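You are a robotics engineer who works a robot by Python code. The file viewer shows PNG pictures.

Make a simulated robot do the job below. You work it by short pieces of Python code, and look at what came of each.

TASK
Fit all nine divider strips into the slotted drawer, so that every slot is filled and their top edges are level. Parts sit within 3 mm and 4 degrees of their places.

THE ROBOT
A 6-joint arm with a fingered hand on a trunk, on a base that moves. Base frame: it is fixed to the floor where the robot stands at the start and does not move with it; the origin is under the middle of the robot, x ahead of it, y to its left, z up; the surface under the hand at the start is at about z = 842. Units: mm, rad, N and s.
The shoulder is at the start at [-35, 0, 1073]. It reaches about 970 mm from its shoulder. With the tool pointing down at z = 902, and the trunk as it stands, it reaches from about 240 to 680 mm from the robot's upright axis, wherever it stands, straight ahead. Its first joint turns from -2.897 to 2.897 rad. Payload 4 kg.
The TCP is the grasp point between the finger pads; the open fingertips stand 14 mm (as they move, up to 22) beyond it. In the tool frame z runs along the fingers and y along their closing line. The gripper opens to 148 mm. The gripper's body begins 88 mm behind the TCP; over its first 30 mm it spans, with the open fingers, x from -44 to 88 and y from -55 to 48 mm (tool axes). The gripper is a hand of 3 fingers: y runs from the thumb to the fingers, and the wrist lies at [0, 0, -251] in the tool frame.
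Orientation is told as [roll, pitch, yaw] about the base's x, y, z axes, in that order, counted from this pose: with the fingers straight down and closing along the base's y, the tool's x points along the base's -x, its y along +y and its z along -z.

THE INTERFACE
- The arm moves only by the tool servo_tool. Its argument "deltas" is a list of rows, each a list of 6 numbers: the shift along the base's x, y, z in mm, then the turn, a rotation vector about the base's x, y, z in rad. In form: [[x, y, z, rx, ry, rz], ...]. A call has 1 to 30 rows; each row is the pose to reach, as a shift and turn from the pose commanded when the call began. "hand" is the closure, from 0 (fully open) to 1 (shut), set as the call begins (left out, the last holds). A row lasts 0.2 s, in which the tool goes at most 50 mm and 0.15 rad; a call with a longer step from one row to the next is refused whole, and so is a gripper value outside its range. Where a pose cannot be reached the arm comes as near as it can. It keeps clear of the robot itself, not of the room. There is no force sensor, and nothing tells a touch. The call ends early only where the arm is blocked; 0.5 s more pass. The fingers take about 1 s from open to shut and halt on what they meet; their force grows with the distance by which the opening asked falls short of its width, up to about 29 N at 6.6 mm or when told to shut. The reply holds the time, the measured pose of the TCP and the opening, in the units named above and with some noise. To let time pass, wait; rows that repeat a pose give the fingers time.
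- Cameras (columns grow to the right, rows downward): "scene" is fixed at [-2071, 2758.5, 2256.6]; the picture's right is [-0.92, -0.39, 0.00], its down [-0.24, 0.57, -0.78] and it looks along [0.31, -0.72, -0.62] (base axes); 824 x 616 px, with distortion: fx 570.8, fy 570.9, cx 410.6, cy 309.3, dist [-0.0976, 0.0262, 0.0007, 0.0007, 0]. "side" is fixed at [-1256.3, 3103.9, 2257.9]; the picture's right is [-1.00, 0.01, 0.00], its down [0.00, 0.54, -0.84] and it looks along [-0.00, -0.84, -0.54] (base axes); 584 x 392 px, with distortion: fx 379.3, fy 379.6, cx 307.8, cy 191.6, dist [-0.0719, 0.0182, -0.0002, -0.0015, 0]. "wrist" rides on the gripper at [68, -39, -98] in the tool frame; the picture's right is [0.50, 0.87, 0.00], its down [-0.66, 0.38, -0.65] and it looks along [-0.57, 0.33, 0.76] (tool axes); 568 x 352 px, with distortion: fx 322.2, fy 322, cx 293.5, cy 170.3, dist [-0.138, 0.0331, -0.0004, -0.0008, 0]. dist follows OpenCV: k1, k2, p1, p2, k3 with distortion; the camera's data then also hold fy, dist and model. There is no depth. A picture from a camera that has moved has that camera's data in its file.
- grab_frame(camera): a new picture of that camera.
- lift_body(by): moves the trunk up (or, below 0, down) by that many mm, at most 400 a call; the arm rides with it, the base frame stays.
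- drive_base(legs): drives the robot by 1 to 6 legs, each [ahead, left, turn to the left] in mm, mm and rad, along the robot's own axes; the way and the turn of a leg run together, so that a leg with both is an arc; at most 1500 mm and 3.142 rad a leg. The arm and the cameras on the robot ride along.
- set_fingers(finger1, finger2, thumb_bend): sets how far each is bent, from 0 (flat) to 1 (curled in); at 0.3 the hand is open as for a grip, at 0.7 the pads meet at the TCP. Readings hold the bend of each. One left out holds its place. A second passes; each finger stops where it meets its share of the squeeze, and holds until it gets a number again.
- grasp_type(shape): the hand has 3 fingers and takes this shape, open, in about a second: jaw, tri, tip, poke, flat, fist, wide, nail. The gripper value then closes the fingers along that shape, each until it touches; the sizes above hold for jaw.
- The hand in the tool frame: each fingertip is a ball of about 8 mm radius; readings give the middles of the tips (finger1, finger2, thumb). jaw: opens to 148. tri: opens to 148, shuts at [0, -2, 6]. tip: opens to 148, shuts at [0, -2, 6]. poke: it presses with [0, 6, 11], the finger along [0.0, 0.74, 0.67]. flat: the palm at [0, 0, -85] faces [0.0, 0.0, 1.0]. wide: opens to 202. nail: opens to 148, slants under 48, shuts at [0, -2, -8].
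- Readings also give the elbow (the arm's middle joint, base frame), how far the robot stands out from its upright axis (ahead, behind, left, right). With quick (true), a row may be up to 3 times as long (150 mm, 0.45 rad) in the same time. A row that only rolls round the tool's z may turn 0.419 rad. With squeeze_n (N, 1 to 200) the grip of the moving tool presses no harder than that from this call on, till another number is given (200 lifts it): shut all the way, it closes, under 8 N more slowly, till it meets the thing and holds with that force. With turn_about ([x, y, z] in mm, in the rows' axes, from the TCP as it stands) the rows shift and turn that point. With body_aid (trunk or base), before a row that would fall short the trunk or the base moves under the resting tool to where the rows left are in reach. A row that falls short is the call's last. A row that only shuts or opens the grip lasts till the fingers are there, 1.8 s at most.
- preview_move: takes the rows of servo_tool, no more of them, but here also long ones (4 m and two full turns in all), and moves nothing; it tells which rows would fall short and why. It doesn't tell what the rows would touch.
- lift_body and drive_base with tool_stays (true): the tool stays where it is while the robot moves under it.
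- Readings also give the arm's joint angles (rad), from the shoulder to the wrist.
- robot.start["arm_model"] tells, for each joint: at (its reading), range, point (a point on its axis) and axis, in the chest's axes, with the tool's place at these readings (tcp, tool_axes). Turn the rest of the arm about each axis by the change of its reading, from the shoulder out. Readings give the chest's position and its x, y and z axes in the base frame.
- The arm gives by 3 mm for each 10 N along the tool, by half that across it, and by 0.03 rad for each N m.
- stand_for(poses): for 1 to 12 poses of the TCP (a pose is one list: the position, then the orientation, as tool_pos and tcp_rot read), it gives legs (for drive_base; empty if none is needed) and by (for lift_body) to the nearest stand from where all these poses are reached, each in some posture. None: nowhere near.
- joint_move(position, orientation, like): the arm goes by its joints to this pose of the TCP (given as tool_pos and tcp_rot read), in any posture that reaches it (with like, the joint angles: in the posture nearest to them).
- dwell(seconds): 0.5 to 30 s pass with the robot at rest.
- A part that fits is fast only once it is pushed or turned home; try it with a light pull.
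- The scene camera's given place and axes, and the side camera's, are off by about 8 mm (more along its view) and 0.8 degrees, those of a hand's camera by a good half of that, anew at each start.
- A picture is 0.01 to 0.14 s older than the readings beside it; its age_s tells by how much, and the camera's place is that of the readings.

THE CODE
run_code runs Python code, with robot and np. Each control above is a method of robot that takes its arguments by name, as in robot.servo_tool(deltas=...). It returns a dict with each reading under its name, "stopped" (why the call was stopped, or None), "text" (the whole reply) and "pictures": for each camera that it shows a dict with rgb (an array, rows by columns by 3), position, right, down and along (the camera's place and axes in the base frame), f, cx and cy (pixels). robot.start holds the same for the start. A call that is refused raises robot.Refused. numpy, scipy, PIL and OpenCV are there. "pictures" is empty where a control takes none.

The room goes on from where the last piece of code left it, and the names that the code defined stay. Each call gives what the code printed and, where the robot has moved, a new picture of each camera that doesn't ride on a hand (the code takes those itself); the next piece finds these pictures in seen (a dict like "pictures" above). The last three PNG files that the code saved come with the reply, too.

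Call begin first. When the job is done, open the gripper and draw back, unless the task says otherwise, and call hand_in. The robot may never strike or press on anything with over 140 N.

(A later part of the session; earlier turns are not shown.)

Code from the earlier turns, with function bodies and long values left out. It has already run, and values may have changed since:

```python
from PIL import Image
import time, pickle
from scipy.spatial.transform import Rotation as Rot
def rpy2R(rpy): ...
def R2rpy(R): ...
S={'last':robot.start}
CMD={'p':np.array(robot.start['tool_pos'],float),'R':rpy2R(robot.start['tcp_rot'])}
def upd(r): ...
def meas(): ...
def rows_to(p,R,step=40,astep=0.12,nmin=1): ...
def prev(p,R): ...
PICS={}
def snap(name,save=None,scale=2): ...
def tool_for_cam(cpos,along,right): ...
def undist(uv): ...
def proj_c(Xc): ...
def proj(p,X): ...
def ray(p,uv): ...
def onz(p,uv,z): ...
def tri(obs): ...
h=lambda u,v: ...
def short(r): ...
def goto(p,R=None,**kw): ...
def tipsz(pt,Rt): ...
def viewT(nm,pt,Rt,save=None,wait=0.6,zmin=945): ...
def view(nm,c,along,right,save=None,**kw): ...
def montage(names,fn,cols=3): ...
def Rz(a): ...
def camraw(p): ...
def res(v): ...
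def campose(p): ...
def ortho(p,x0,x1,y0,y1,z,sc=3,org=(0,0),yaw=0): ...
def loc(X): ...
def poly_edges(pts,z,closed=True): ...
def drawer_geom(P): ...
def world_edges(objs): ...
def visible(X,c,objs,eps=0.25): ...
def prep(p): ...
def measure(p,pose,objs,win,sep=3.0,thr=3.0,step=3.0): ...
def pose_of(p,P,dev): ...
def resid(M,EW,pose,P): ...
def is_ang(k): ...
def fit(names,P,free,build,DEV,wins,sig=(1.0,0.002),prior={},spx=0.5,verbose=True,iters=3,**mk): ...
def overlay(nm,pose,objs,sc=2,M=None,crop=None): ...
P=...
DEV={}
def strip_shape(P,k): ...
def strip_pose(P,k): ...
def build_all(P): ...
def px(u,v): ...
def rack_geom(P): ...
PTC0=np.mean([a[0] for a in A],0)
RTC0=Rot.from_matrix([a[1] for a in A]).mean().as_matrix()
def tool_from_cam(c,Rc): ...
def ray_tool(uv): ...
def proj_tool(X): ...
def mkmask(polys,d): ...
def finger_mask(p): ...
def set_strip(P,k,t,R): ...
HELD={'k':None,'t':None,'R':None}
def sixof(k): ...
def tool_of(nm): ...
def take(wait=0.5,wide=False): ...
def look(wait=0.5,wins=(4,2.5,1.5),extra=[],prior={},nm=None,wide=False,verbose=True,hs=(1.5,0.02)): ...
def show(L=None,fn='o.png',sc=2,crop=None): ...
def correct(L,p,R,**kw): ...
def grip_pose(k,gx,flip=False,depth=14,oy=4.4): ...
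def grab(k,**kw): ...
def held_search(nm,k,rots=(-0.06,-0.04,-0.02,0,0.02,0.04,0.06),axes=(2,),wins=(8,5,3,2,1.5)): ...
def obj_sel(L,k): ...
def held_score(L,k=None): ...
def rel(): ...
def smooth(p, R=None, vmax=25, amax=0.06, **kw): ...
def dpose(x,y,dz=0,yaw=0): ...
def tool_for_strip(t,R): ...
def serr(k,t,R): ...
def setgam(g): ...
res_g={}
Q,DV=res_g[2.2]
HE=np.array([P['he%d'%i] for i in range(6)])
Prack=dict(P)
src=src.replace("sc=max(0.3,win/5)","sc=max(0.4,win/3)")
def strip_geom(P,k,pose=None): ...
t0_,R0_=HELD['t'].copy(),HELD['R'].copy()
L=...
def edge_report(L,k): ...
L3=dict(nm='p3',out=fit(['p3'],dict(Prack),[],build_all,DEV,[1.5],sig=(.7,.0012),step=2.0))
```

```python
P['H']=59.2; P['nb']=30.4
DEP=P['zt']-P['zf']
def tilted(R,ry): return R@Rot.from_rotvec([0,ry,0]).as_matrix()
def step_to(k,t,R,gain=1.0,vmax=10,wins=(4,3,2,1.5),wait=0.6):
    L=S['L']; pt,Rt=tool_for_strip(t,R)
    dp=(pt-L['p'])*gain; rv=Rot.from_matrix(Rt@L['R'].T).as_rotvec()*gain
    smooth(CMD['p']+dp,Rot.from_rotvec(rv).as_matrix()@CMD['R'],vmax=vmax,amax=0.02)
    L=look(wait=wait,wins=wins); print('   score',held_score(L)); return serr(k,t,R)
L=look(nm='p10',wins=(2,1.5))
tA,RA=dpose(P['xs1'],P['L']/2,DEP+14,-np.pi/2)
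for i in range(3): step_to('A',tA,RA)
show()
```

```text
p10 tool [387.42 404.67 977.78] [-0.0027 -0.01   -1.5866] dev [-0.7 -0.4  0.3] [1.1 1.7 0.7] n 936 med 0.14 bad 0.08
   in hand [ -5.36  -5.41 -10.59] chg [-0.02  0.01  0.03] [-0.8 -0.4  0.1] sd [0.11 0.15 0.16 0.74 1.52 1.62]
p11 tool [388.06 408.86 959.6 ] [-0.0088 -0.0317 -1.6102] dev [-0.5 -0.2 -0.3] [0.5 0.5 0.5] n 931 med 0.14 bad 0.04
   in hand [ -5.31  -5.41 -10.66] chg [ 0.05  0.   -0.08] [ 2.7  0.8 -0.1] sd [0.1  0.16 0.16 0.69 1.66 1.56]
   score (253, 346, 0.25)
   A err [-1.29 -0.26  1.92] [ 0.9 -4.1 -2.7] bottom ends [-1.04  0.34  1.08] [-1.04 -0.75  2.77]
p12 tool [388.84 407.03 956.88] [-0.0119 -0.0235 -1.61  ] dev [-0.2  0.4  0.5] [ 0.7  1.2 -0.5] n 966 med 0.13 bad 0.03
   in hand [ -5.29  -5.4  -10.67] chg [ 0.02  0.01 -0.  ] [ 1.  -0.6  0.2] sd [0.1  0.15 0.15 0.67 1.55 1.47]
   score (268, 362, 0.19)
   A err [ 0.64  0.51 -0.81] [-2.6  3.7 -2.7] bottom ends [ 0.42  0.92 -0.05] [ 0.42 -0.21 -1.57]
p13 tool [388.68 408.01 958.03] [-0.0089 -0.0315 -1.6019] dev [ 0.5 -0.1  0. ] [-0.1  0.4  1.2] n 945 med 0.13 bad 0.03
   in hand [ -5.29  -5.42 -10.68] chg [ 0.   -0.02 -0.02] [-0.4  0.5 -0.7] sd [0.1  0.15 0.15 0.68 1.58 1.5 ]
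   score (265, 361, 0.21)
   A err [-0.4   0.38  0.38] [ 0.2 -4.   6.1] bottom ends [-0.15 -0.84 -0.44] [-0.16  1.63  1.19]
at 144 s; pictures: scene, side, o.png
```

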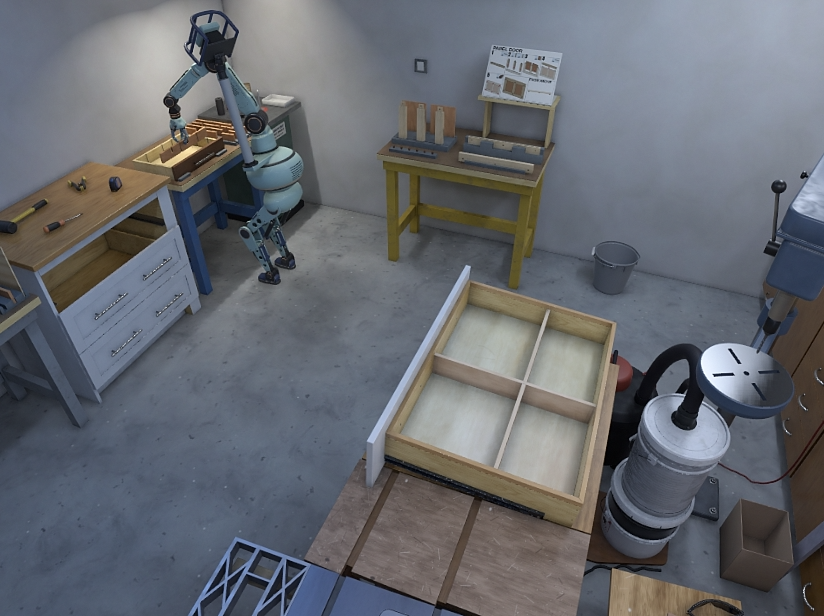

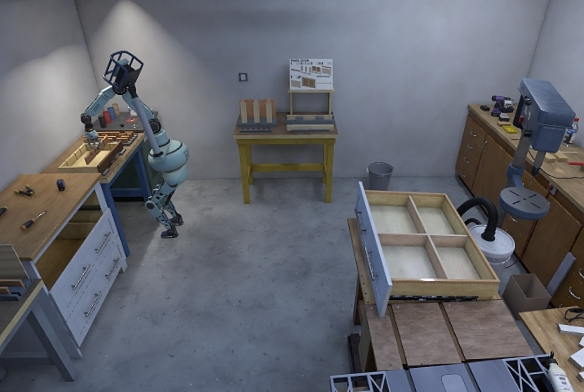

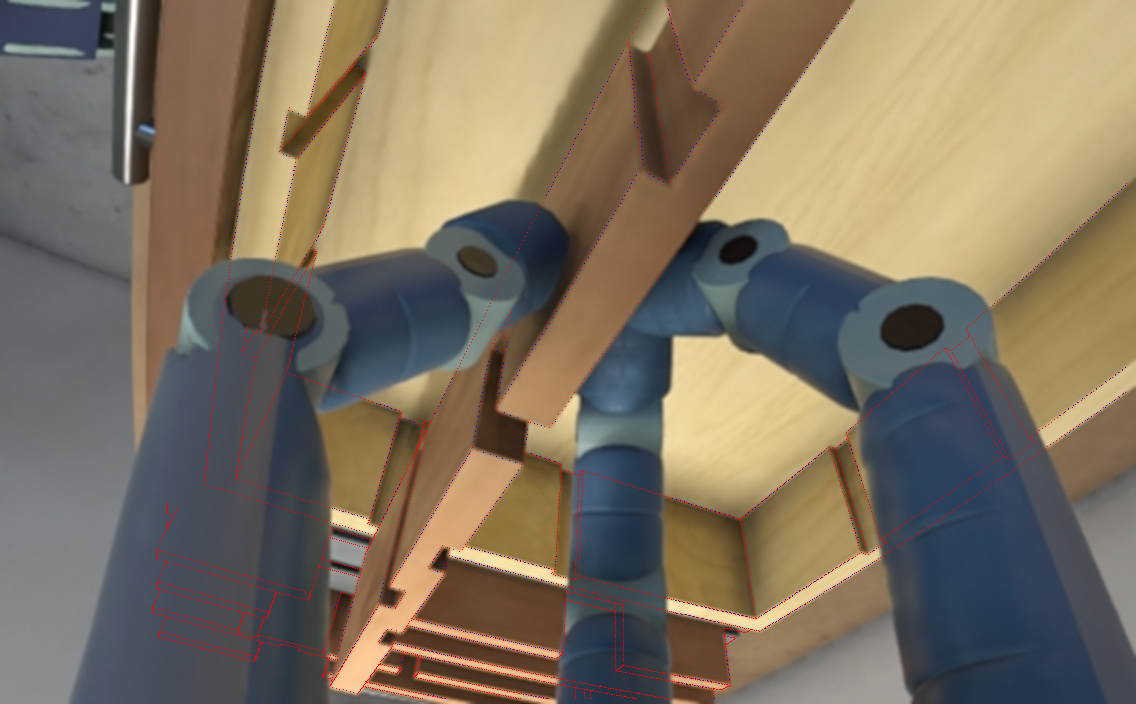

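```python
def tiny(d,rows=1,wait=0.5):
    d=np.array(d,float); upd(robot.servo_tool(deltas=[list(d)]*rows)); CMD['p']=CMD['p']+d[:3]; CMD['R']=Rot.from_rotvec(d[3:]).as_matrix()@CMD['R']
    L=look(wait=wait,wins=(3,1.5),verbose=False)
    print((d*[1,1,1,1e3,1e3,1e3]).round(1),'true-cmd',(L['p']-CMD['p']).round(2),(Rot.from_matrix(L['R']@CMD['R'].T).as_rotvec()*1e3).round(1),'true',L['p'].round(2),(R2rpy(L['R'])*1e3).round(1),S['last']['joint angles'])
tiny([0]*6)
for i in range(7): tiny([0,0,0,0,0,-0.0015])
for i in range(6): tiny([0,0,0,0,0,0.0015])
tiny([0]*6,wait=3)
```

```text
[0. 0. 0. 0. 0. 0.] true-cmd [-0.5  -1.32  0.38] [-2.1  1.9  0.3] true [388.68 408.02 958.03] [   -9.    -31.5 -1602. ] [-0.433, 0.239, 0.0, 1.883, -0.122, 0.89, 0.543]
[ 0.   0.   0.   0.   0.  -1.5] true-cmd [-1.42 -1.74  0.85] [-2.2  1.7  2.2] true [387.76 407.6  958.5 ] [   -8.8   -31.5 -1601.6] [-0.433, 0.236, 0.0, 1.887, -0.122, 0.89, 0.543]
[ 0.   0.   0.   0.   0.  -1.5] true-cmd [-1.4  -1.73  0.82] [-2.2  1.8  3.7] true [387.78 407.61 958.47] [   -8.8   -31.6 -1601.6] [-0.433, 0.236, 0.0, 1.887, -0.122, 0.89, 0.543]
[ 0.   0.   0.   0.   0.  -1.5] true-cmd [-1.28 -1.72  0.38] [-1.9  2.  -3.7] true [387.89 407.62 958.03] [   -9.    -31.3 -1610.5] [-0.433, 0.237, 0.0, 1.887, -0.122, 0.89, 0.552]
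[ 0.   0.   0.   0.   0.  -1.5] true-cmd [-1.27 -1.72  0.41] [-2.   1.9 -2.2] true [387.91 407.62 958.06] [   -9.    -31.3 -1610.5] [-0.433, 0.237, 0.0, 1.887, -0.122, 0.89, 0.552]
[ 0.   0.   0.   0.   0.  -1.5] true-cmd [-0.38 -1.34  0.8 ] [-2.1  1.6 -0.5] true [388.8  408.   958.45] [   -8.6   -31.4 -1610.4] [-0.433, 0.239, 0.0, 1.881, -0.122, 0.892, 0.552]
[ 0.   0.   0.   0.   0.  -1.5] true-cmd [-0.37 -1.34  0.82] [-2.   1.5  0.9] true [388.81 408.   958.47] [   -8.5   -31.4 -1610.4] [-0.433, 0.239, 0.0, 1.881, -0.122, 0.892, 0.552]
[ 0.   0.   0.   0.   0.  -1.5] true-cmd [-0.37 -1.34  0.82] [-2.1  1.5  2.4] true [388.81 408.   958.47] [   -8.6   -31.4 -1610.4] [-0.433, 0.239, 0.0, 1.881, -0.122, 0.892, 0.552]
[0.  0.  0.  0.  0.  1.5] true-cmd [-0.38 -1.35  0.82] [-2.1  1.5  1. ] true [388.8  407.99 958.47] [   -8.5   -31.4 -1610.4] [-0.433, 0.239, 0.0, 1.881, -0.122, 0.892, 0.552]
[0.  0.  0.  0.  0.  1.5] true-cmd [-0.37 -1.35  0.82] [-2.   1.5 -0.6] true [388.81 407.99 958.47] [   -8.5   -31.4 -1610.4] [-0.433, 0.239, 0.0, 1.881, -0.122, 0.892, 0.552]
[0.  0.  0.  0.  0.  1.5] true-cmd [-0.37 -1.35  0.83] [-2.   1.5 -2.1] true [388.81 407.99 958.47] [   -8.6   -31.4 -1610.4] [-0.433, 0.239, 0.0, 1.881, -0.122, 0.892, 0.552]
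[0.  0.  0.  0.  0.  1.5] true-cmd [-0.38 -1.35  0.83] [-2.   1.5 -3.6] true [388.8  408.   958.48] [   -8.5   -31.4 -1610.4] [-0.433, 0.239, 0.0, 1.881, -0.122, 0.892, 0.552]
[0.  0.  0.  0.  0.  1.5] true-cmd [-0.37 -1.35  0.82] [-2.1  1.5 -5. ] true [388.8  407.99 958.46] [   -8.6   -31.4 -1610.4] [-0.433, 0.239, 0.0, 1.881, -0.122, 0.892, 0.552]
[0.  0.  0.  0.  0.  1.5] true-cmd [-0.37 -1.35  0.83] [-2.   1.5 -6.6] true [388.81 407.99 958.48] [   -8.5   -31.4 -1610.4] [-0.433, 0.239, 0.0, 1.881, -0.122, 0.892, 0.552]
[0. 0. 0. 0. 0. 0.] true-cmd [-0.37 -1.35  0.83] [-2.   1.5 -6.6] true [388.81 407.99 958.47] [   -8.6   -31.4 -1610.4] [-0.433, 0.239, 0.0, 1.881, -0.122, 0.892, 0.552]
at 159 s; pictures: scene, side
```

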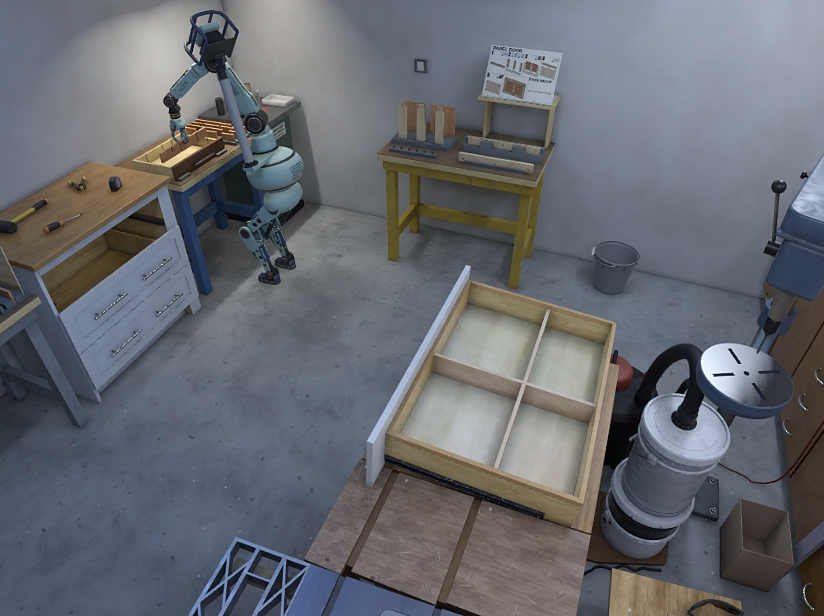

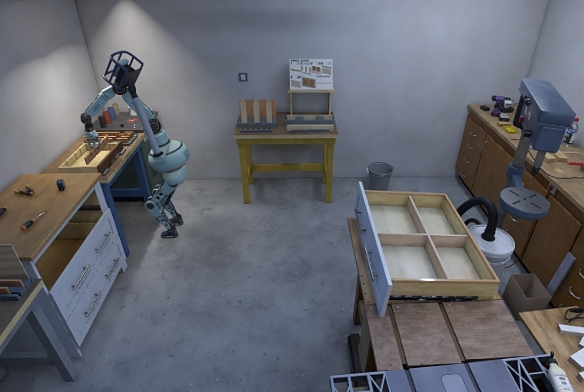

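```python
def nudge(k,t,R,rot=(0,0,0),gain=(1,1,1),vmax=6,wait=0.5,extra=(0,0,0)):
    # translate so that the strip's bottom middle comes to its aim; rot = extra turn in the strip's axes
    a,Ra=strip_pose(P,k); e=R.T@((a+Ra@[0,0,-P['H']])-(t+R@[0,0,-P['H']]))
    dp=R@(-e*np.array(gain)+np.array(extra)); D=Rot.from_rotvec(R@np.array(rot,float)).as_matrix()
    smooth(CMD['p']+dp,D@CMD['R'],vmax=vmax,amax=0.02)
    L=look(wait=wait,wins=(4,2.5,1.5),verbose=False); 
    print(L['nm'],'cmd',(R.T@dp).round(2),'inhand',HELD['t'].round(2),(Rot.from_matrix(HELD['R']@HELD.get('R0',HELD['R']).T).as_rotvec()*1e3).round(1),held_score(L),'true-cmd',(L['p']-CMD['p']).round(1),(Rot.from_matrix(L['R']@CMD['R'].T).as_rotvec()*1e3).round(1))
    return serr(k,t,R)
HELD['R0']=HELD['R'].copy()
serr('A',tA,RA)
tA,RA=dpose(P['xs1'],P['L']/2,DEP+7,-np.pi/2)
nudge('A',tA,RA,rot=(0,0,-0.005),gain=(.7,.7,1))
tA,RA=dpose(P['xs1'],P['L']/2,DEP+3,-np.pi/2)
nudge('A',tA,RA,gain=(.5,.5,1))
show(sc=4,crop=(140,340,170,352))
```

```text
A err [-0.39  0.47  0.81] [ 0.6 -3.3 -2.3] bottom ends [-0.2   0.97  0.13] [-0.2   0.05  1.48]
p29 cmd [ 0.14 -0.36 -7.81] inhand [ -5.31  -5.4  -10.65] [ 0.3 -0.3  0.1] (266, 370, 0.22) true-cmd [-0.2 -1.3  0.5] [-2.   1.2 -1.6]
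   A err [-0.32  0.31 -0.31] [ 0.7 -3.5 -2.3] bottom ends [-0.11  0.83 -1.03] [-0.11 -0.12  0.41]
p30 cmd [ 0.05 -0.18 -3.69] inhand [ -5.29  -5.4  -10.69] [ 0.5  0.4 -0.2] (272, 367, 0.22) true-cmd [-0.8 -1.6  1. ] [-2.1  2.1 -1.8]
   A err [-0.02 -0.49  0.47] [-0.4 -2.9 -2.4] bottom ends [ 0.16 -0.03 -0.12] [ 0.15 -0.99  1.06]
at 161 s; pictures: scene, side, o.png
```

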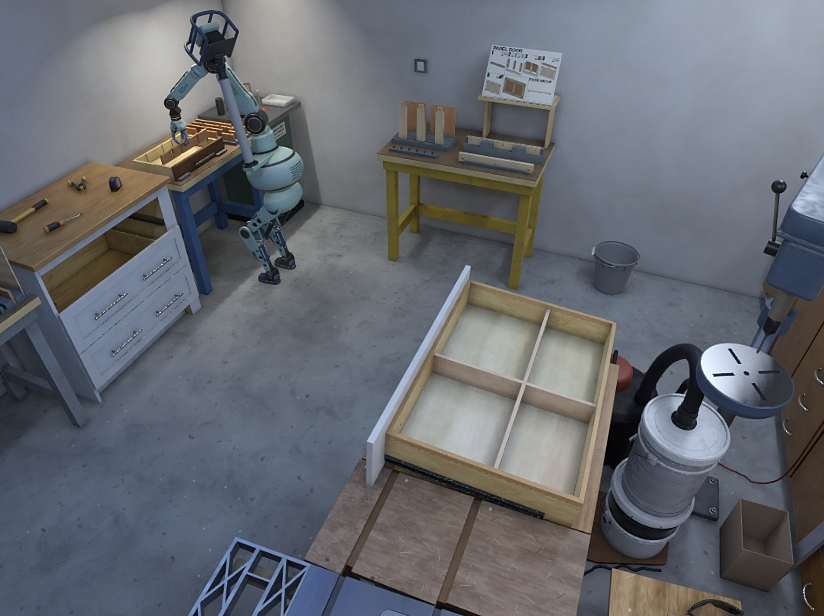

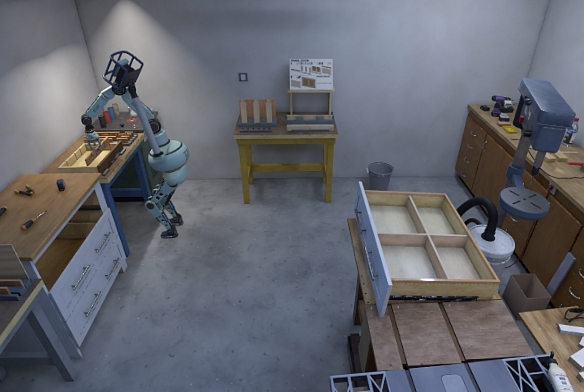

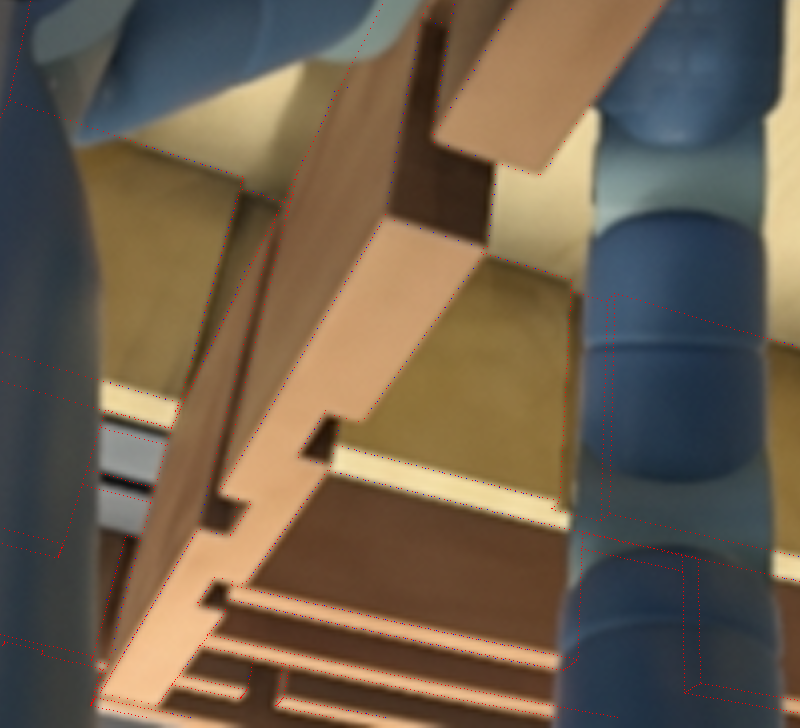

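```python
tA,RA=dpose(P['xs1'],P['L']/2,DEP+0.8,-np.pi/2)
nudge('A',tA,RA,gain=(.5,.8,1))
tA,RA=dpose(P['xs1'],P['L']/2,DEP-4,-np.pi/2)
nudge('A',tA,RA,gain=(.5,.5,1))
show(sc=4,crop=(140,340,170,352))
```

```text
p31 cmd [-0.08  0.41 -2.67] inhand [ -5.37  -5.34 -10.56] [ 0.1 -1.  -0.1] (262, 370, 0.23) true-cmd [-1.1 -1.6  0.2] [-1.8  1.6 -1.7]
   A err [ 0.05 -0.32 -0.9 ] [ 0.4 -4.1 -2.2] bottom ends [ 0.3   0.16 -1.73] [ 0.3  -0.75 -0.06]
p32 cmd [-0.15  0.15 -3.9 ] inhand [ -5.03  -5.36 -10.75] [  0.9 -11.8  -3.6] (268, 371, 0.2) true-cmd [-0.6 -1.5  0.5] [-2.3  1.6 -1.8]
   A err [-0.53  0.3   0.51] [ -1.2 -15.2   1.1] bottom ends [ 0.4   0.   -2.59] [0.35 0.47 3.62]
at 164 s; pictures: scene, side, o.png
```

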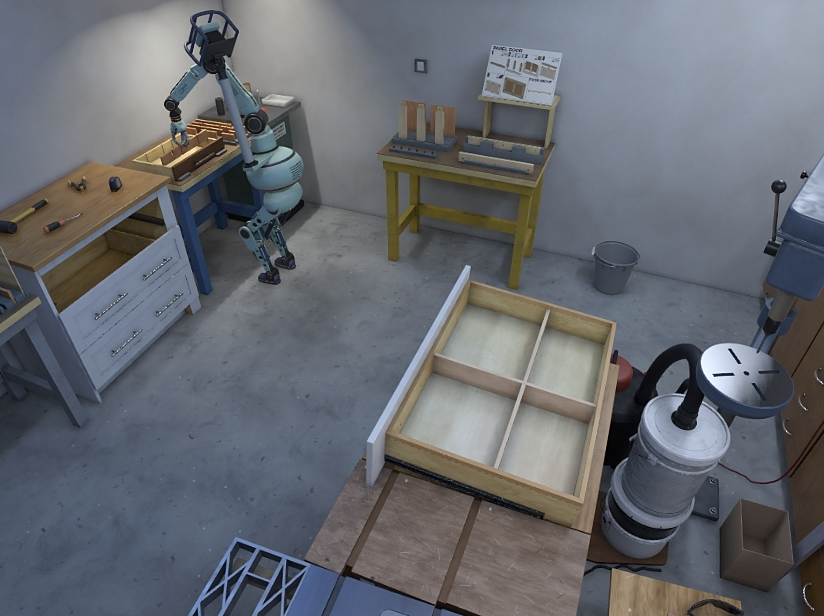

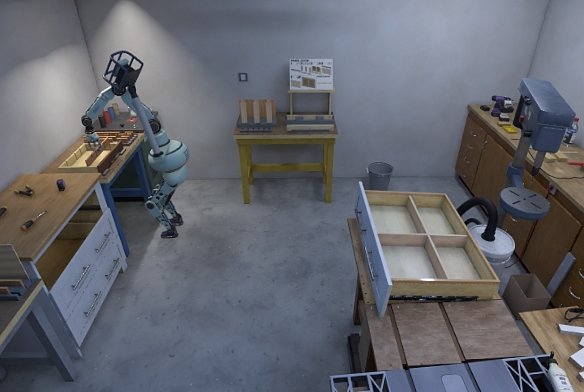

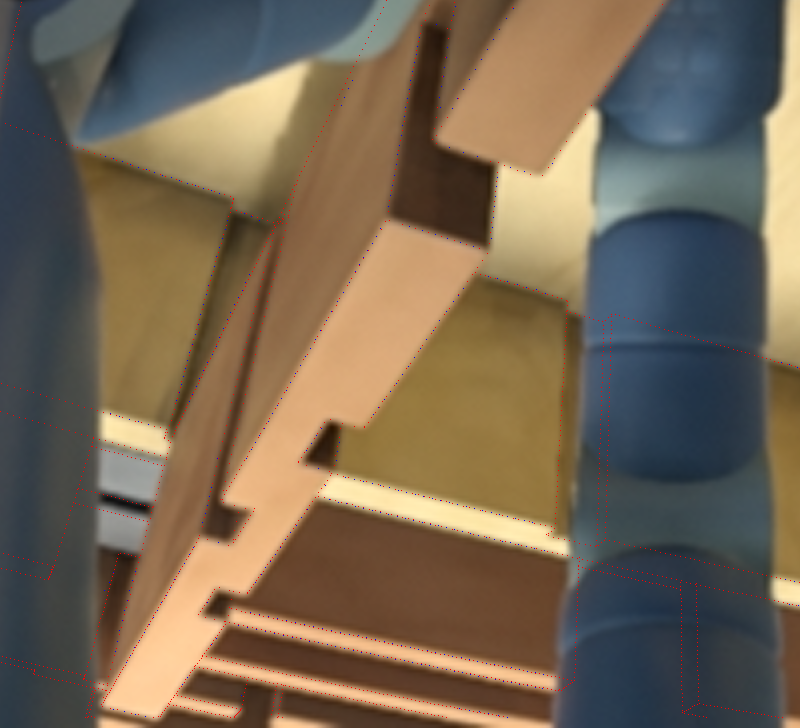

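```python
nudge('A',tA,RA,gain=(0,0,0),extra=(-1.2,-0.2,0))
nudge('A',tA,RA,gain=(0,0,0),extra=(0,0,-1.5))
show(sc=4,crop=(140,340,170,352))
```

```text
p33 cmd [-1.2 -0.2  0. ] inhand [ -5.3   -5.31 -10.57] [ 1.4 -4.  -2.6] (258, 368, 0.21) true-cmd [-0.6 -1.8  0.6] [-1.7  1.6 -1.9]
   A err [-1.19  0.16  0.42] [-1.2 -6.8  0. ] bottom ends [-0.78  0.09 -0.97] [-0.79  0.1   1.82]
p34 cmd [ 0.   0.  -1.5] inhand [ -5.25  -5.35 -10.71] [ 2.6  0.2 -3.4] (283, 360, 0.23) true-cmd [-0.6 -1.9  0.3] [-1.8  1.3 -1.4]
   A err [-1.18  0.09 -1.31] [-1.8 -2.7  1.2] bottom ends [-1.03 -0.26 -1.85] [-1.03  0.23 -0.76]
at 166 s; pictures: scene, side, o.png
```

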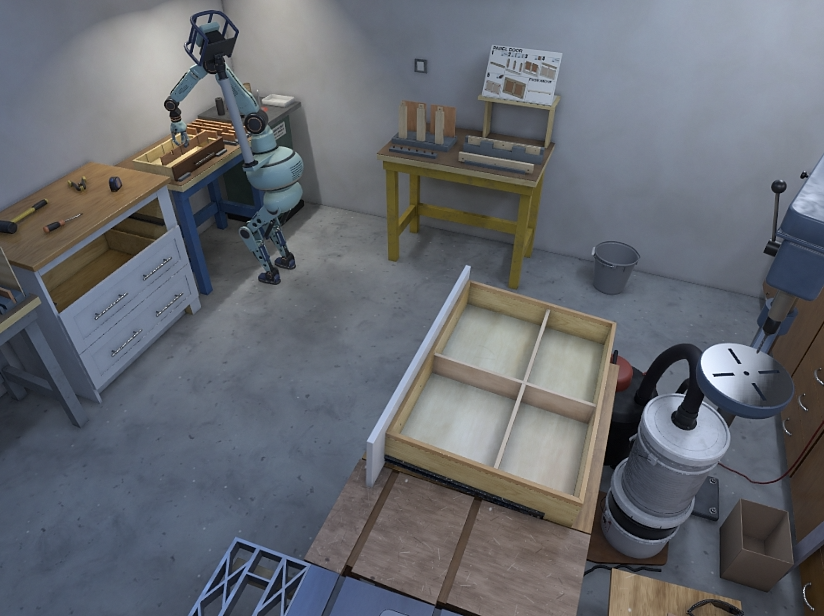

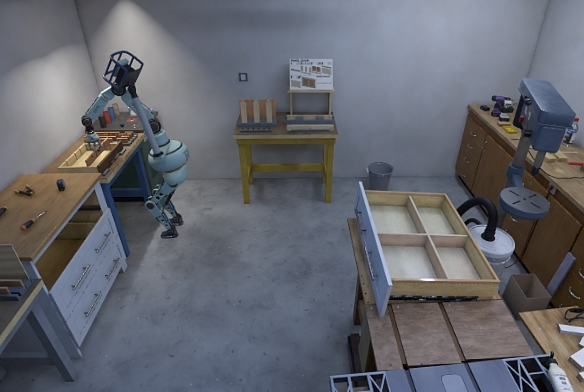

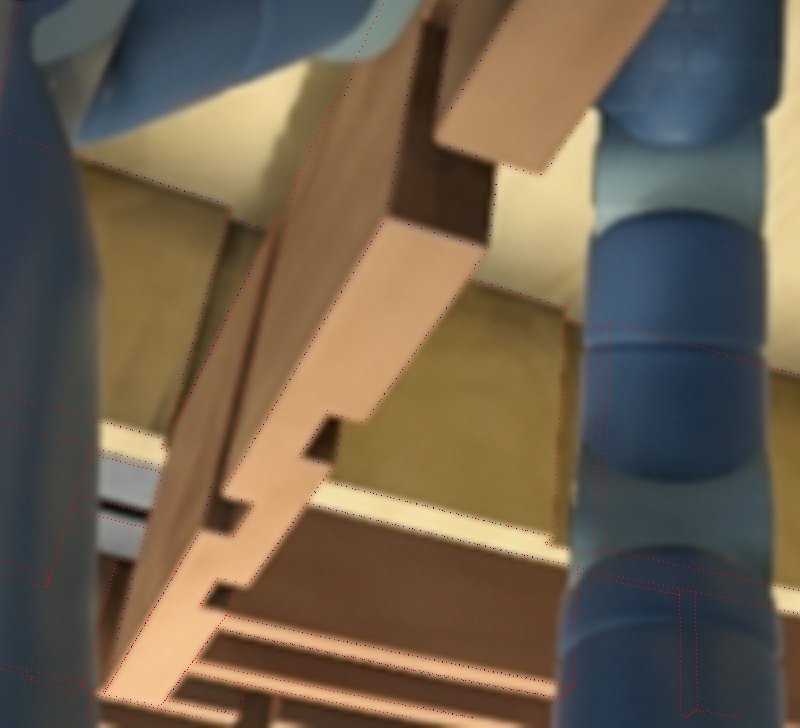

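```python
def aim(x,y,dz,yaw,off=(0,0)):
    t,R=dpose(x,y,dz,yaw); return t+R@[off[0],off[1],0],R
for dz in (DEP-16,DEP-32,DEP-48,4):
    tA,RA=aim(P['xs1'],P['L']/2,dz,-np.pi/2,(-0.9,0))
    e,rv,ends=nudge('A',tA,RA,gain=(.5,.5,1))
    if abs(rv[1])>0.015 or abs(e[2])>2.5: print('check'); break
show()
```

```text
p35 cmd [  0.06   0.01 -10.69] inhand [ -5.36  -5.29 -10.53] [ 1.8  0.2 -1.9] (265, 365, 0.19) true-cmd [-1.3 -1.7  0.7] [-1.9  1.4 -1.6]
   A err [-0.31 -0.52  0.26] [-1.1 -2.8 -0.4] bottom ends [-0.14 -0.5  -0.31] [-0.14 -0.66  0.83]
p36 cmd [  0.07   0.29 -16.26] inhand [ -5.82  -5.19 -10.34] [ 5.6 20.6 -1.2] (288, 357, 0.23) true-cmd [-1.2 -1.9  0.9] [-1.1  1.7 -1.4]
   A err [ 0.47 -0.03  0.03] [-3.7 18.5 -1.2] bottom ends [-0.59 -0.    3.81] [-0.66 -0.51 -3.73]
check
at 170 s; pictures: scene, side, o.png
```

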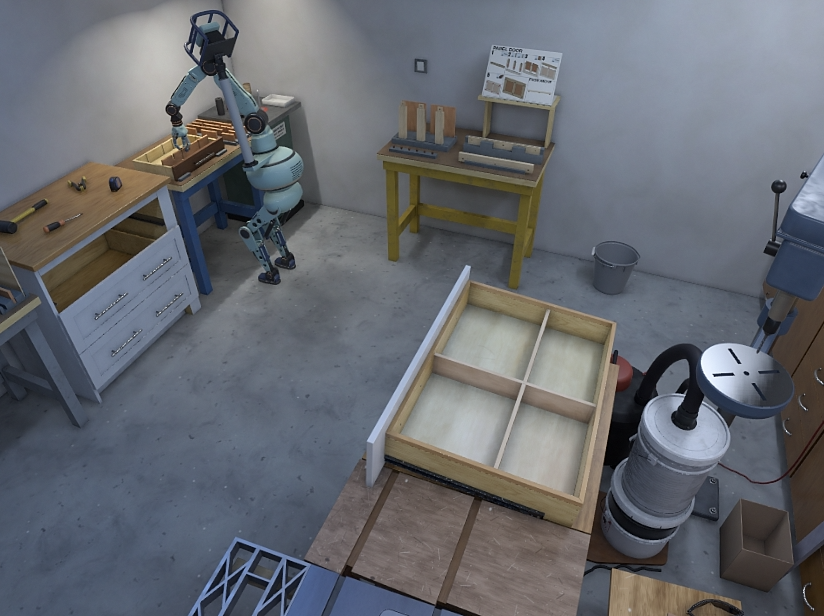

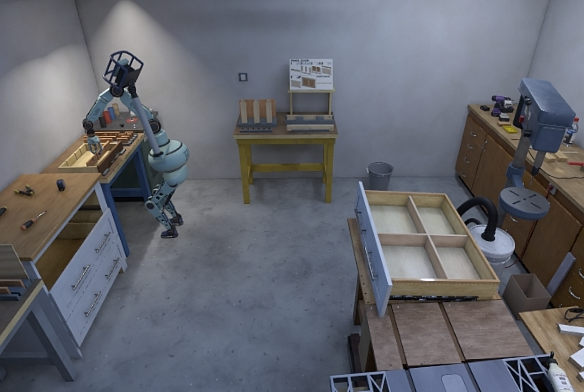

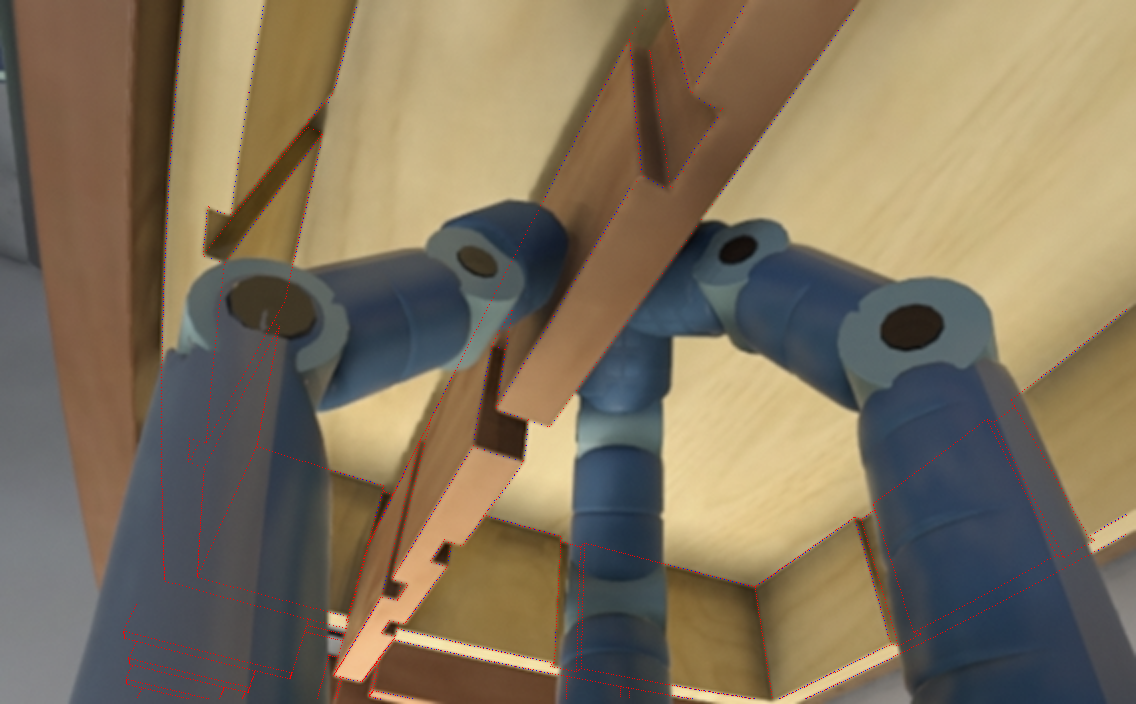

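```python
nudge('A',tA,RA,gain=(0,0,0),extra=(0.9,0.2,0))
for dz in (DEP-38,DEP-48,DEP-56,3):
    tA,RA=aim(P['xs1'],P['L']/2,dz,-np.pi/2,(-0.2,0))
    e,rv,ends=nudge('A',tA,RA,gain=(.4,.5,1))
    if abs(rv[1])>0.02 or abs(e[2])>2.5: print('check'); break
show()
```

```text
p37 cmd [0.9 0.2 0. ] inhand [ -5.82  -5.19 -10.31] [ 5.6 22.  -1.4] (281, 352, 0.22) true-cmd [-1.3 -1.1  0.5] [-1.   1.7 -1.5]
   A err [ 0.6   0.   -0.39] [-3.6 20.1 -1.1] bottom ends [-0.55  0.03  3.71] [-0.63 -0.44 -4.47]
p38 cmd [ 0.52  0.1  -5.62] inhand [ -5.31  -5.29 -10.6 ] [ 3.   2.1 -2.6] (275, 352, 0.24) true-cmd [-1.2 -1.4  1. ] [-2.1  1.7 -2. ]
   A err [0.12 0.15 0.76] [-2.5 -1.  -0.2] bottom ends [0.18 0.04 0.56] [ 0.18 -0.03  0.97]
p39 cmd [ -0.07  -0.   -10.76] inhand [ -5.32  -5.31 -10.55] [ 0.7  3.2 -3.3] (208, 326, 0.31) true-cmd [-1.3 -1.3  0.3] [-2.1  1.7 -1.9]
   A err [-0.    0.03 -0.79] [-0.  -0.1  0.7] bottom ends [ 0.   -0.11 -0.81] [ 0.    0.17 -0.76]
p40 cmd [-0.   -0.01 -7.21] inhand [ -5.24  -5.37 -10.62] [ 4.3  4.1 -3.8] (225, 358, 0.31) true-cmd [-1.3 -1.2 -0.3] [-2.6  1.7 -1.7]
   A err [-0.2  -0.04 -0.52] [-3.6  0.6  1.3] bottom ends [-0.24 -0.52 -0.4 ] [-0.24  0.02 -0.64]
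p41 cmd [ 0.1   0.13 -6.39] inhand [ -5.22  -5.5  -10.62] [ 1.9 -0.2 -3.6] (266, 366, 0.22) true-cmd [-1.4 -1.8  0.3] [-3.5  2.9 -1. ]
   A err [ 0.42 -0.09  0.62] [-2.7 -4.7  1.8] bottom ends [ 0.71 -0.62 -0.35] [0.7  0.13 1.58]
at 176 s; pictures: scene, side, o.png
```

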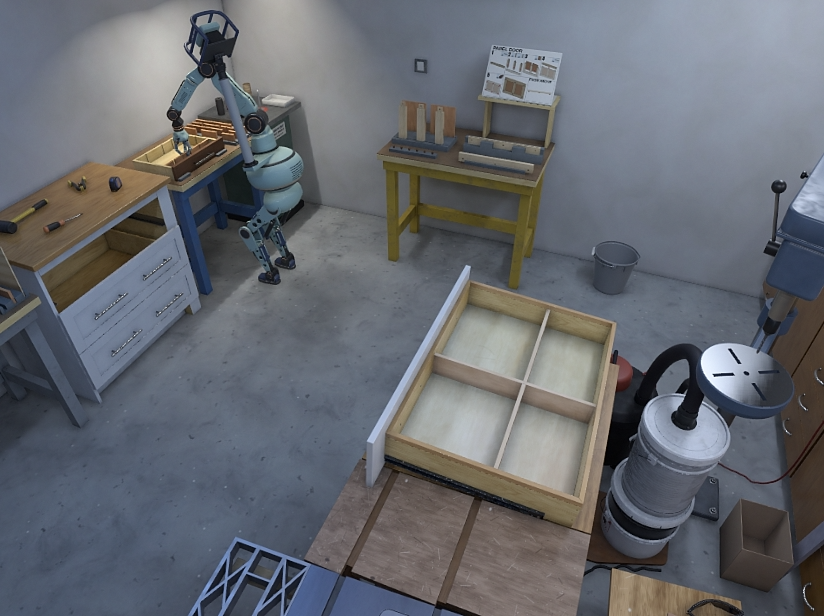

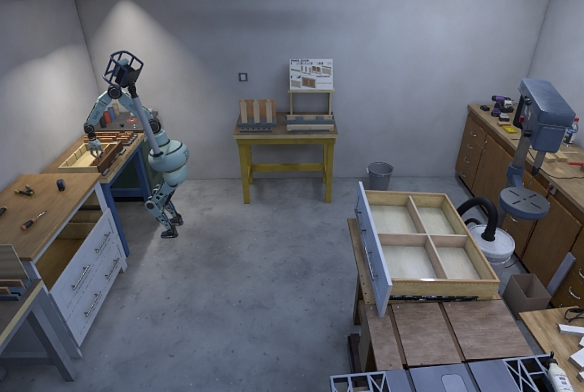

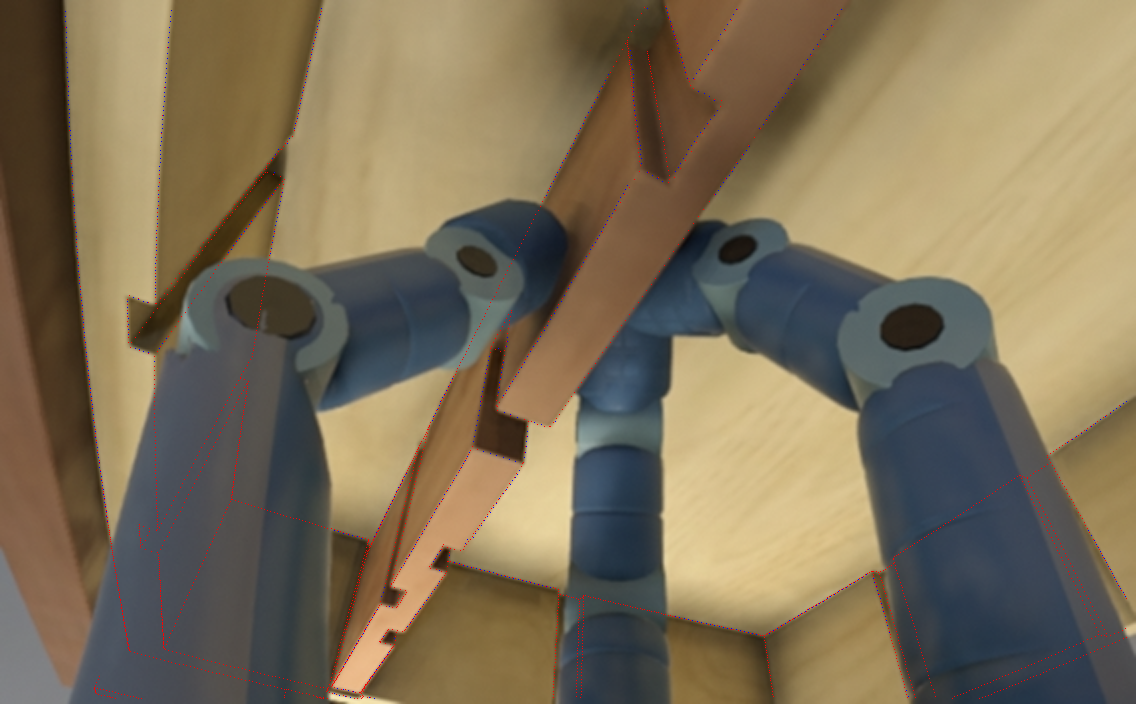

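```python
tA,RA=aim(P['xs1'],P['L']/2,0,-np.pi/2,(-0.1,0))
nudge('A',tA,RA,gain=(.5,.5,1))
nudge('A',tA,RA,gain=(0,0,0),extra=(0,0,-2))
```

```text
p42 cmd [-0.3   0.12 -3.62] inhand [ -5.37  -5.53 -10.68] [ 2.   4.9 -3.4] (264, 367, 0.23) true-cmd [-1.4 -1.7  1.3] [-1.6  2.1 -1.5]
   A err [ 0.13 -0.05  1.09] [-1.7  2.1  1.1] bottom ends [ 0.   -0.37  1.52] [0.   0.07 0.65]
p43 cmd [ 0.  0. -2.] inhand [ -5.35  -5.45 -10.82] [ 3.2  4.  -3.7] (282, 364, 0.21) true-cmd [-1.5 -1.7  3.2] [-0.8  0.8 -1.6]
   A err [ 0.08 -0.06  1.11] [-1.6  2.2  1.3] bottom ends [-0.05 -0.43  1.56] [-0.05  0.12  0.67]
at 178 s; pictures: scene, side
```

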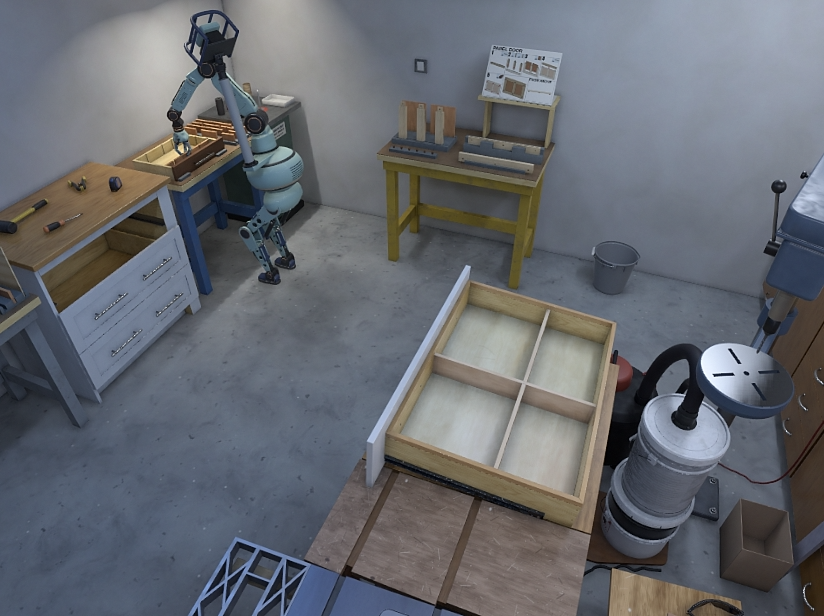

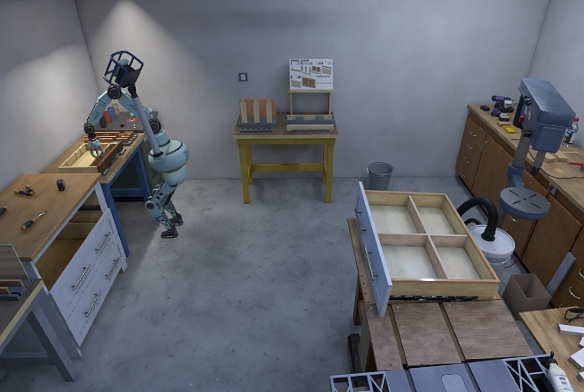

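```python
def release(hv=0.8,up=2,lift=60):
    k=HELD['k']
    if up: smooth(CMD['p']+[0,0,up])
    r=upd(robot.servo_tool(deltas=[[0]*6]*3,hand=hv)); print('w',r['width'],r['fingertips'])
    HELD['k']=None
    smooth(CMD['p']+[0,0,lift],vmax=14)
    return k
def dloc(k):
    t,R=strip_pose(P,k); q=Rz(-P['dyaw'])@(t-[P['dx'],P['dy'],0]); yaw=(P[k+'_yaw']-P['dyaw']+np.pi/4)%(np.pi/2)-np.pi/4
    print('%s in drawer: x %.2f y %.2f top %.2f yaw %.1f roll %.1f pitch %.1f mrad'%(k,q[0],q[1],q[2],yaw*1e3,P[k+'_rx']*1e3,P[k+'_ry']*1e3))
    return q
release(lift=80)
def survey(ks,views,extra=[],wins=(4,2.5,1.5)):
    nms=[]
    for c,al in views:
        pt,Rt=tool_for_cam(c,al,[-1,0,0]); assert tipsz(pt,Rt)>940,tipsz(pt,Rt)
        t=prev(pt,Rt)
        if 'every row' not in t: print('skip',c,t[:120]); continue
        goto(pt,Rt,quiet=True); nms.append(take(0.6,wide=True))
    out=fit(nms,P,[q for k in ks for q in sixof(k)]+extra,build_all,DEV,wins,sig=(0.7,0.0012),prior={q:(0.02 if is_ang(q) else 2) for k in ks for q in sixof(k)},iters=2,step=2.0)
    for k in ks: dloc(k)
    S['sv']=(nms,out)
    return nms,out
smooth(CMD['p']+[40,0,60],vmax=40)
upd(robot.grasp_type(shape='wide'))
nms,out=survey(['A'],[([420,300,1170],[0,0,-1]),([420,490,1170],[0,0,-1])],extra=['dx','dy','dyaw'] and [])
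Image.fromarray(np.vstack([overlay(n,pose_of(PICS[n],P,DEV[n]),build_all(P)) for n in nms])).save('o.png')
```

```text
w 29.2 [[20.2, 12.2, 6.3], [-20.0, 10.6, 5.9], [0.4, -22.7, 5.9]]
win 4 n 2680 med|r| 0.112 >1px 0.024
win 2.5 n 2691 med|r| 0.106 >1px 0.015
win 1.5 n 2680 med|r| 0.105 >1px 0.008
A in drawer: x 68.57 y 199.72 top 889.51 yaw 1.1 roll 26.0 pitch -6.1 mrad
at 192 s; pictures: scene, side, o.png
```

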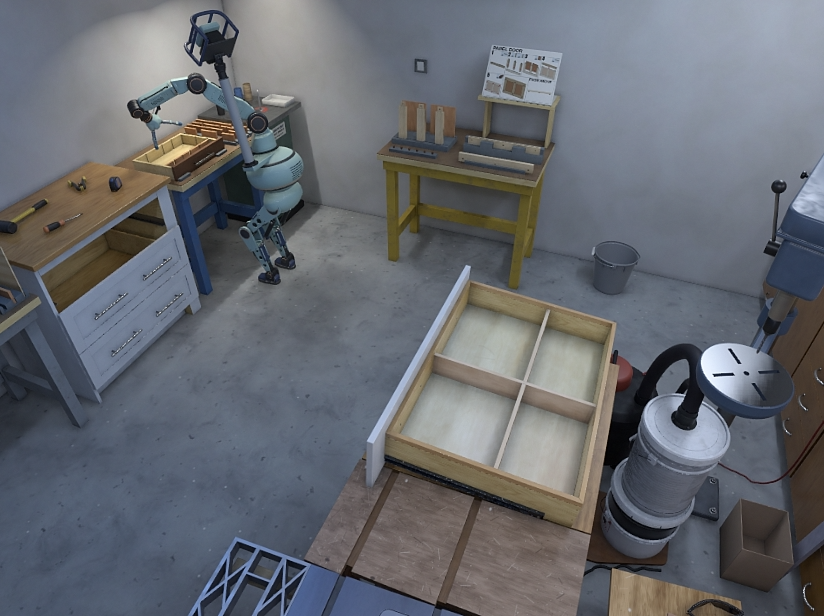

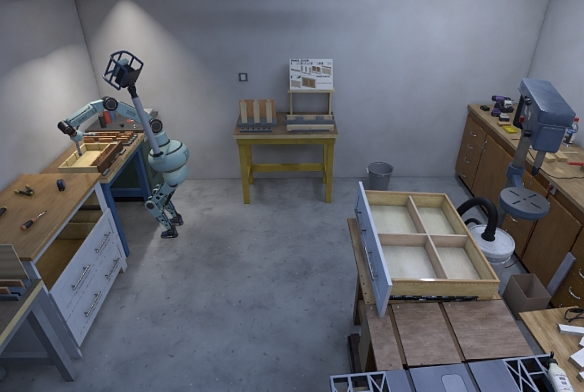

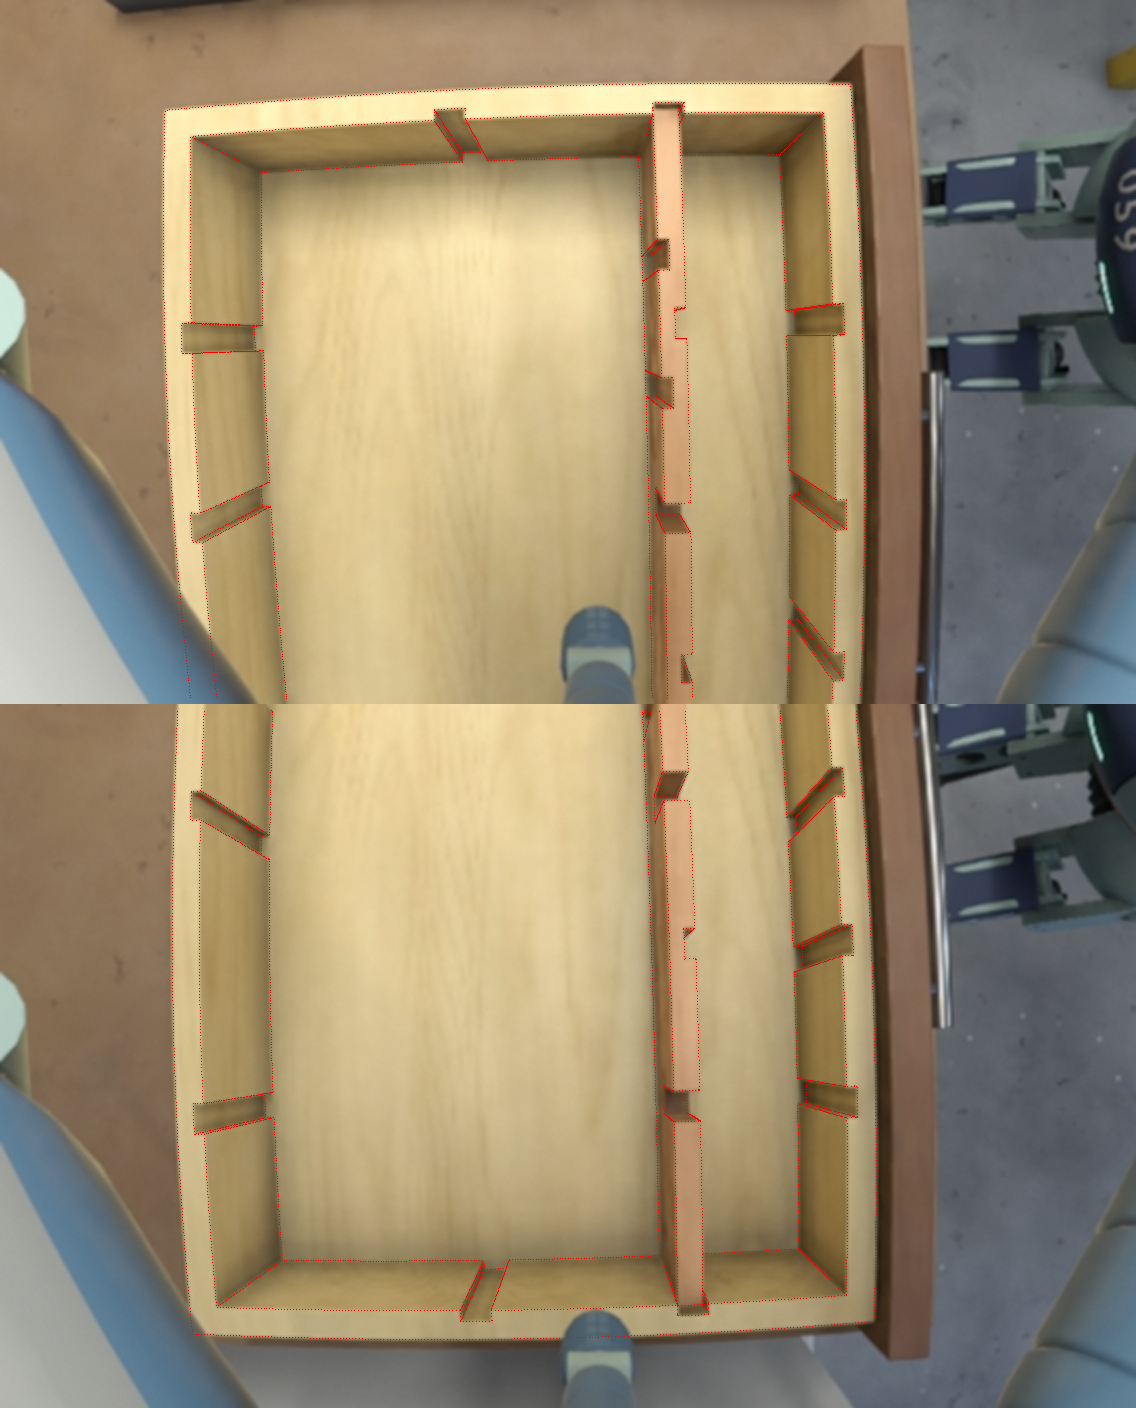

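```python
def seatfit(nms,ks,wins=(2.5,1.5),extra=[],sa=0.002):
    pr={}
    for k in ks: pr.update({k+'_rx':(0,sa*2),k+'_ry':(0,sa),k+'_yaw':0.02,k+'_x':2,k+'_y':2,k+'_z':2})
    out=fit(nms,P,[q for k in ks for q in sixof(k)]+extra,build_all,DEV,wins,sig=(0.7,0.0012),prior=pr,iters=2,step=2.0)
    for k in ks: dloc(k)
    return out
P['A_rx']=0;P['A_ry']=0
out=seatfit(nms,['A'])
def approach(k,gx,flip,depth=14,oy=5.2,hv=0.8):
    gp,gR=grip_pose(k,gx,flip,depth,oy)
    t=prev(gp,gR)
    if 'every row' not in t: print(t)
    smooth([gp[0],gp[1],max(CMD['p'][2],990)],gR,vmax=45,amax=0.14)
    smooth(gp+[0,0,32],gR,vmax=35)
    L=look(); print('err',(L['p']-gp-[0,0,32]).round(2))
    d=gp+[0,0,32]-L['p']; rv=Rot.from_matrix(gR@L['R'].T).as_rotvec(); rv=np.where(np.abs(rv)>0.006,rv*.6,0)
    smooth(CMD['p']+d+[0,0,-8],Rot.from_rotvec(rv).as_matrix()@CMD['R'])
    L=look(); e=L['p']-gp-[0,0,24]; print('err',e.round(2))
    assert np.abs(e).max()<2.5
    smooth(CMD['p']-e*.6+[0,0,-24],vmax=10)
    L=look(); e=L['p']-gp; print('err',e.round(2))
    return gp,gR
def neutral(p=[450,250,1060],yaw=0):
    smooth(p,rpy2R([0,0,yaw]),vmax=45,amax=0.14)
neutral([450,300,1070]); upd(robot.grasp_type(shape='jaw')); upd(robot.servo_tool(deltas=[[0]*6]*2,hand=0.8))
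neutral([470,100,1030],-1.5)
gp,gR=approach('B',6,True); show()
```

```text
win 2.5 n 2671 med|r| 0.109 >1px 0.032
win 1.5 n 2679 med|r| 0.11 >1px 0.024
A in drawer: x 68.53 y 199.76 top 888.92 yaw 0.4 roll 19.1 pitch -0.9 mrad
p46 tool [491.92 -15.77 912.31] [-0.0036  0.     -3.1153] dev [ 0.8 -0.7  0.2] [0.6 0.  0.1] n 597 med 0.10 bad 0.06
err [-0.57 -1.31  1.15]
p47 tool [492.16 -14.41 903.43] [-0.0034  0.0006 -3.1152] dev [-0.2 -1.2 -0. ] [ 1.1 -0.4  1.8] n 627 med 0.10 bad 0.03
err [-0.33  0.05  0.26]
p48 tool [493.12 -14.21 878.16] [-0.0027  0.0005 -3.1152] dev [-0.7 -0.   0.7] [ 2.6  0.7 -0.3] n 743 med 0.19 bad 0.13
err [ 0.63  0.25 -1.  ]
at 211 s; pictures: scene, side, o.png
```

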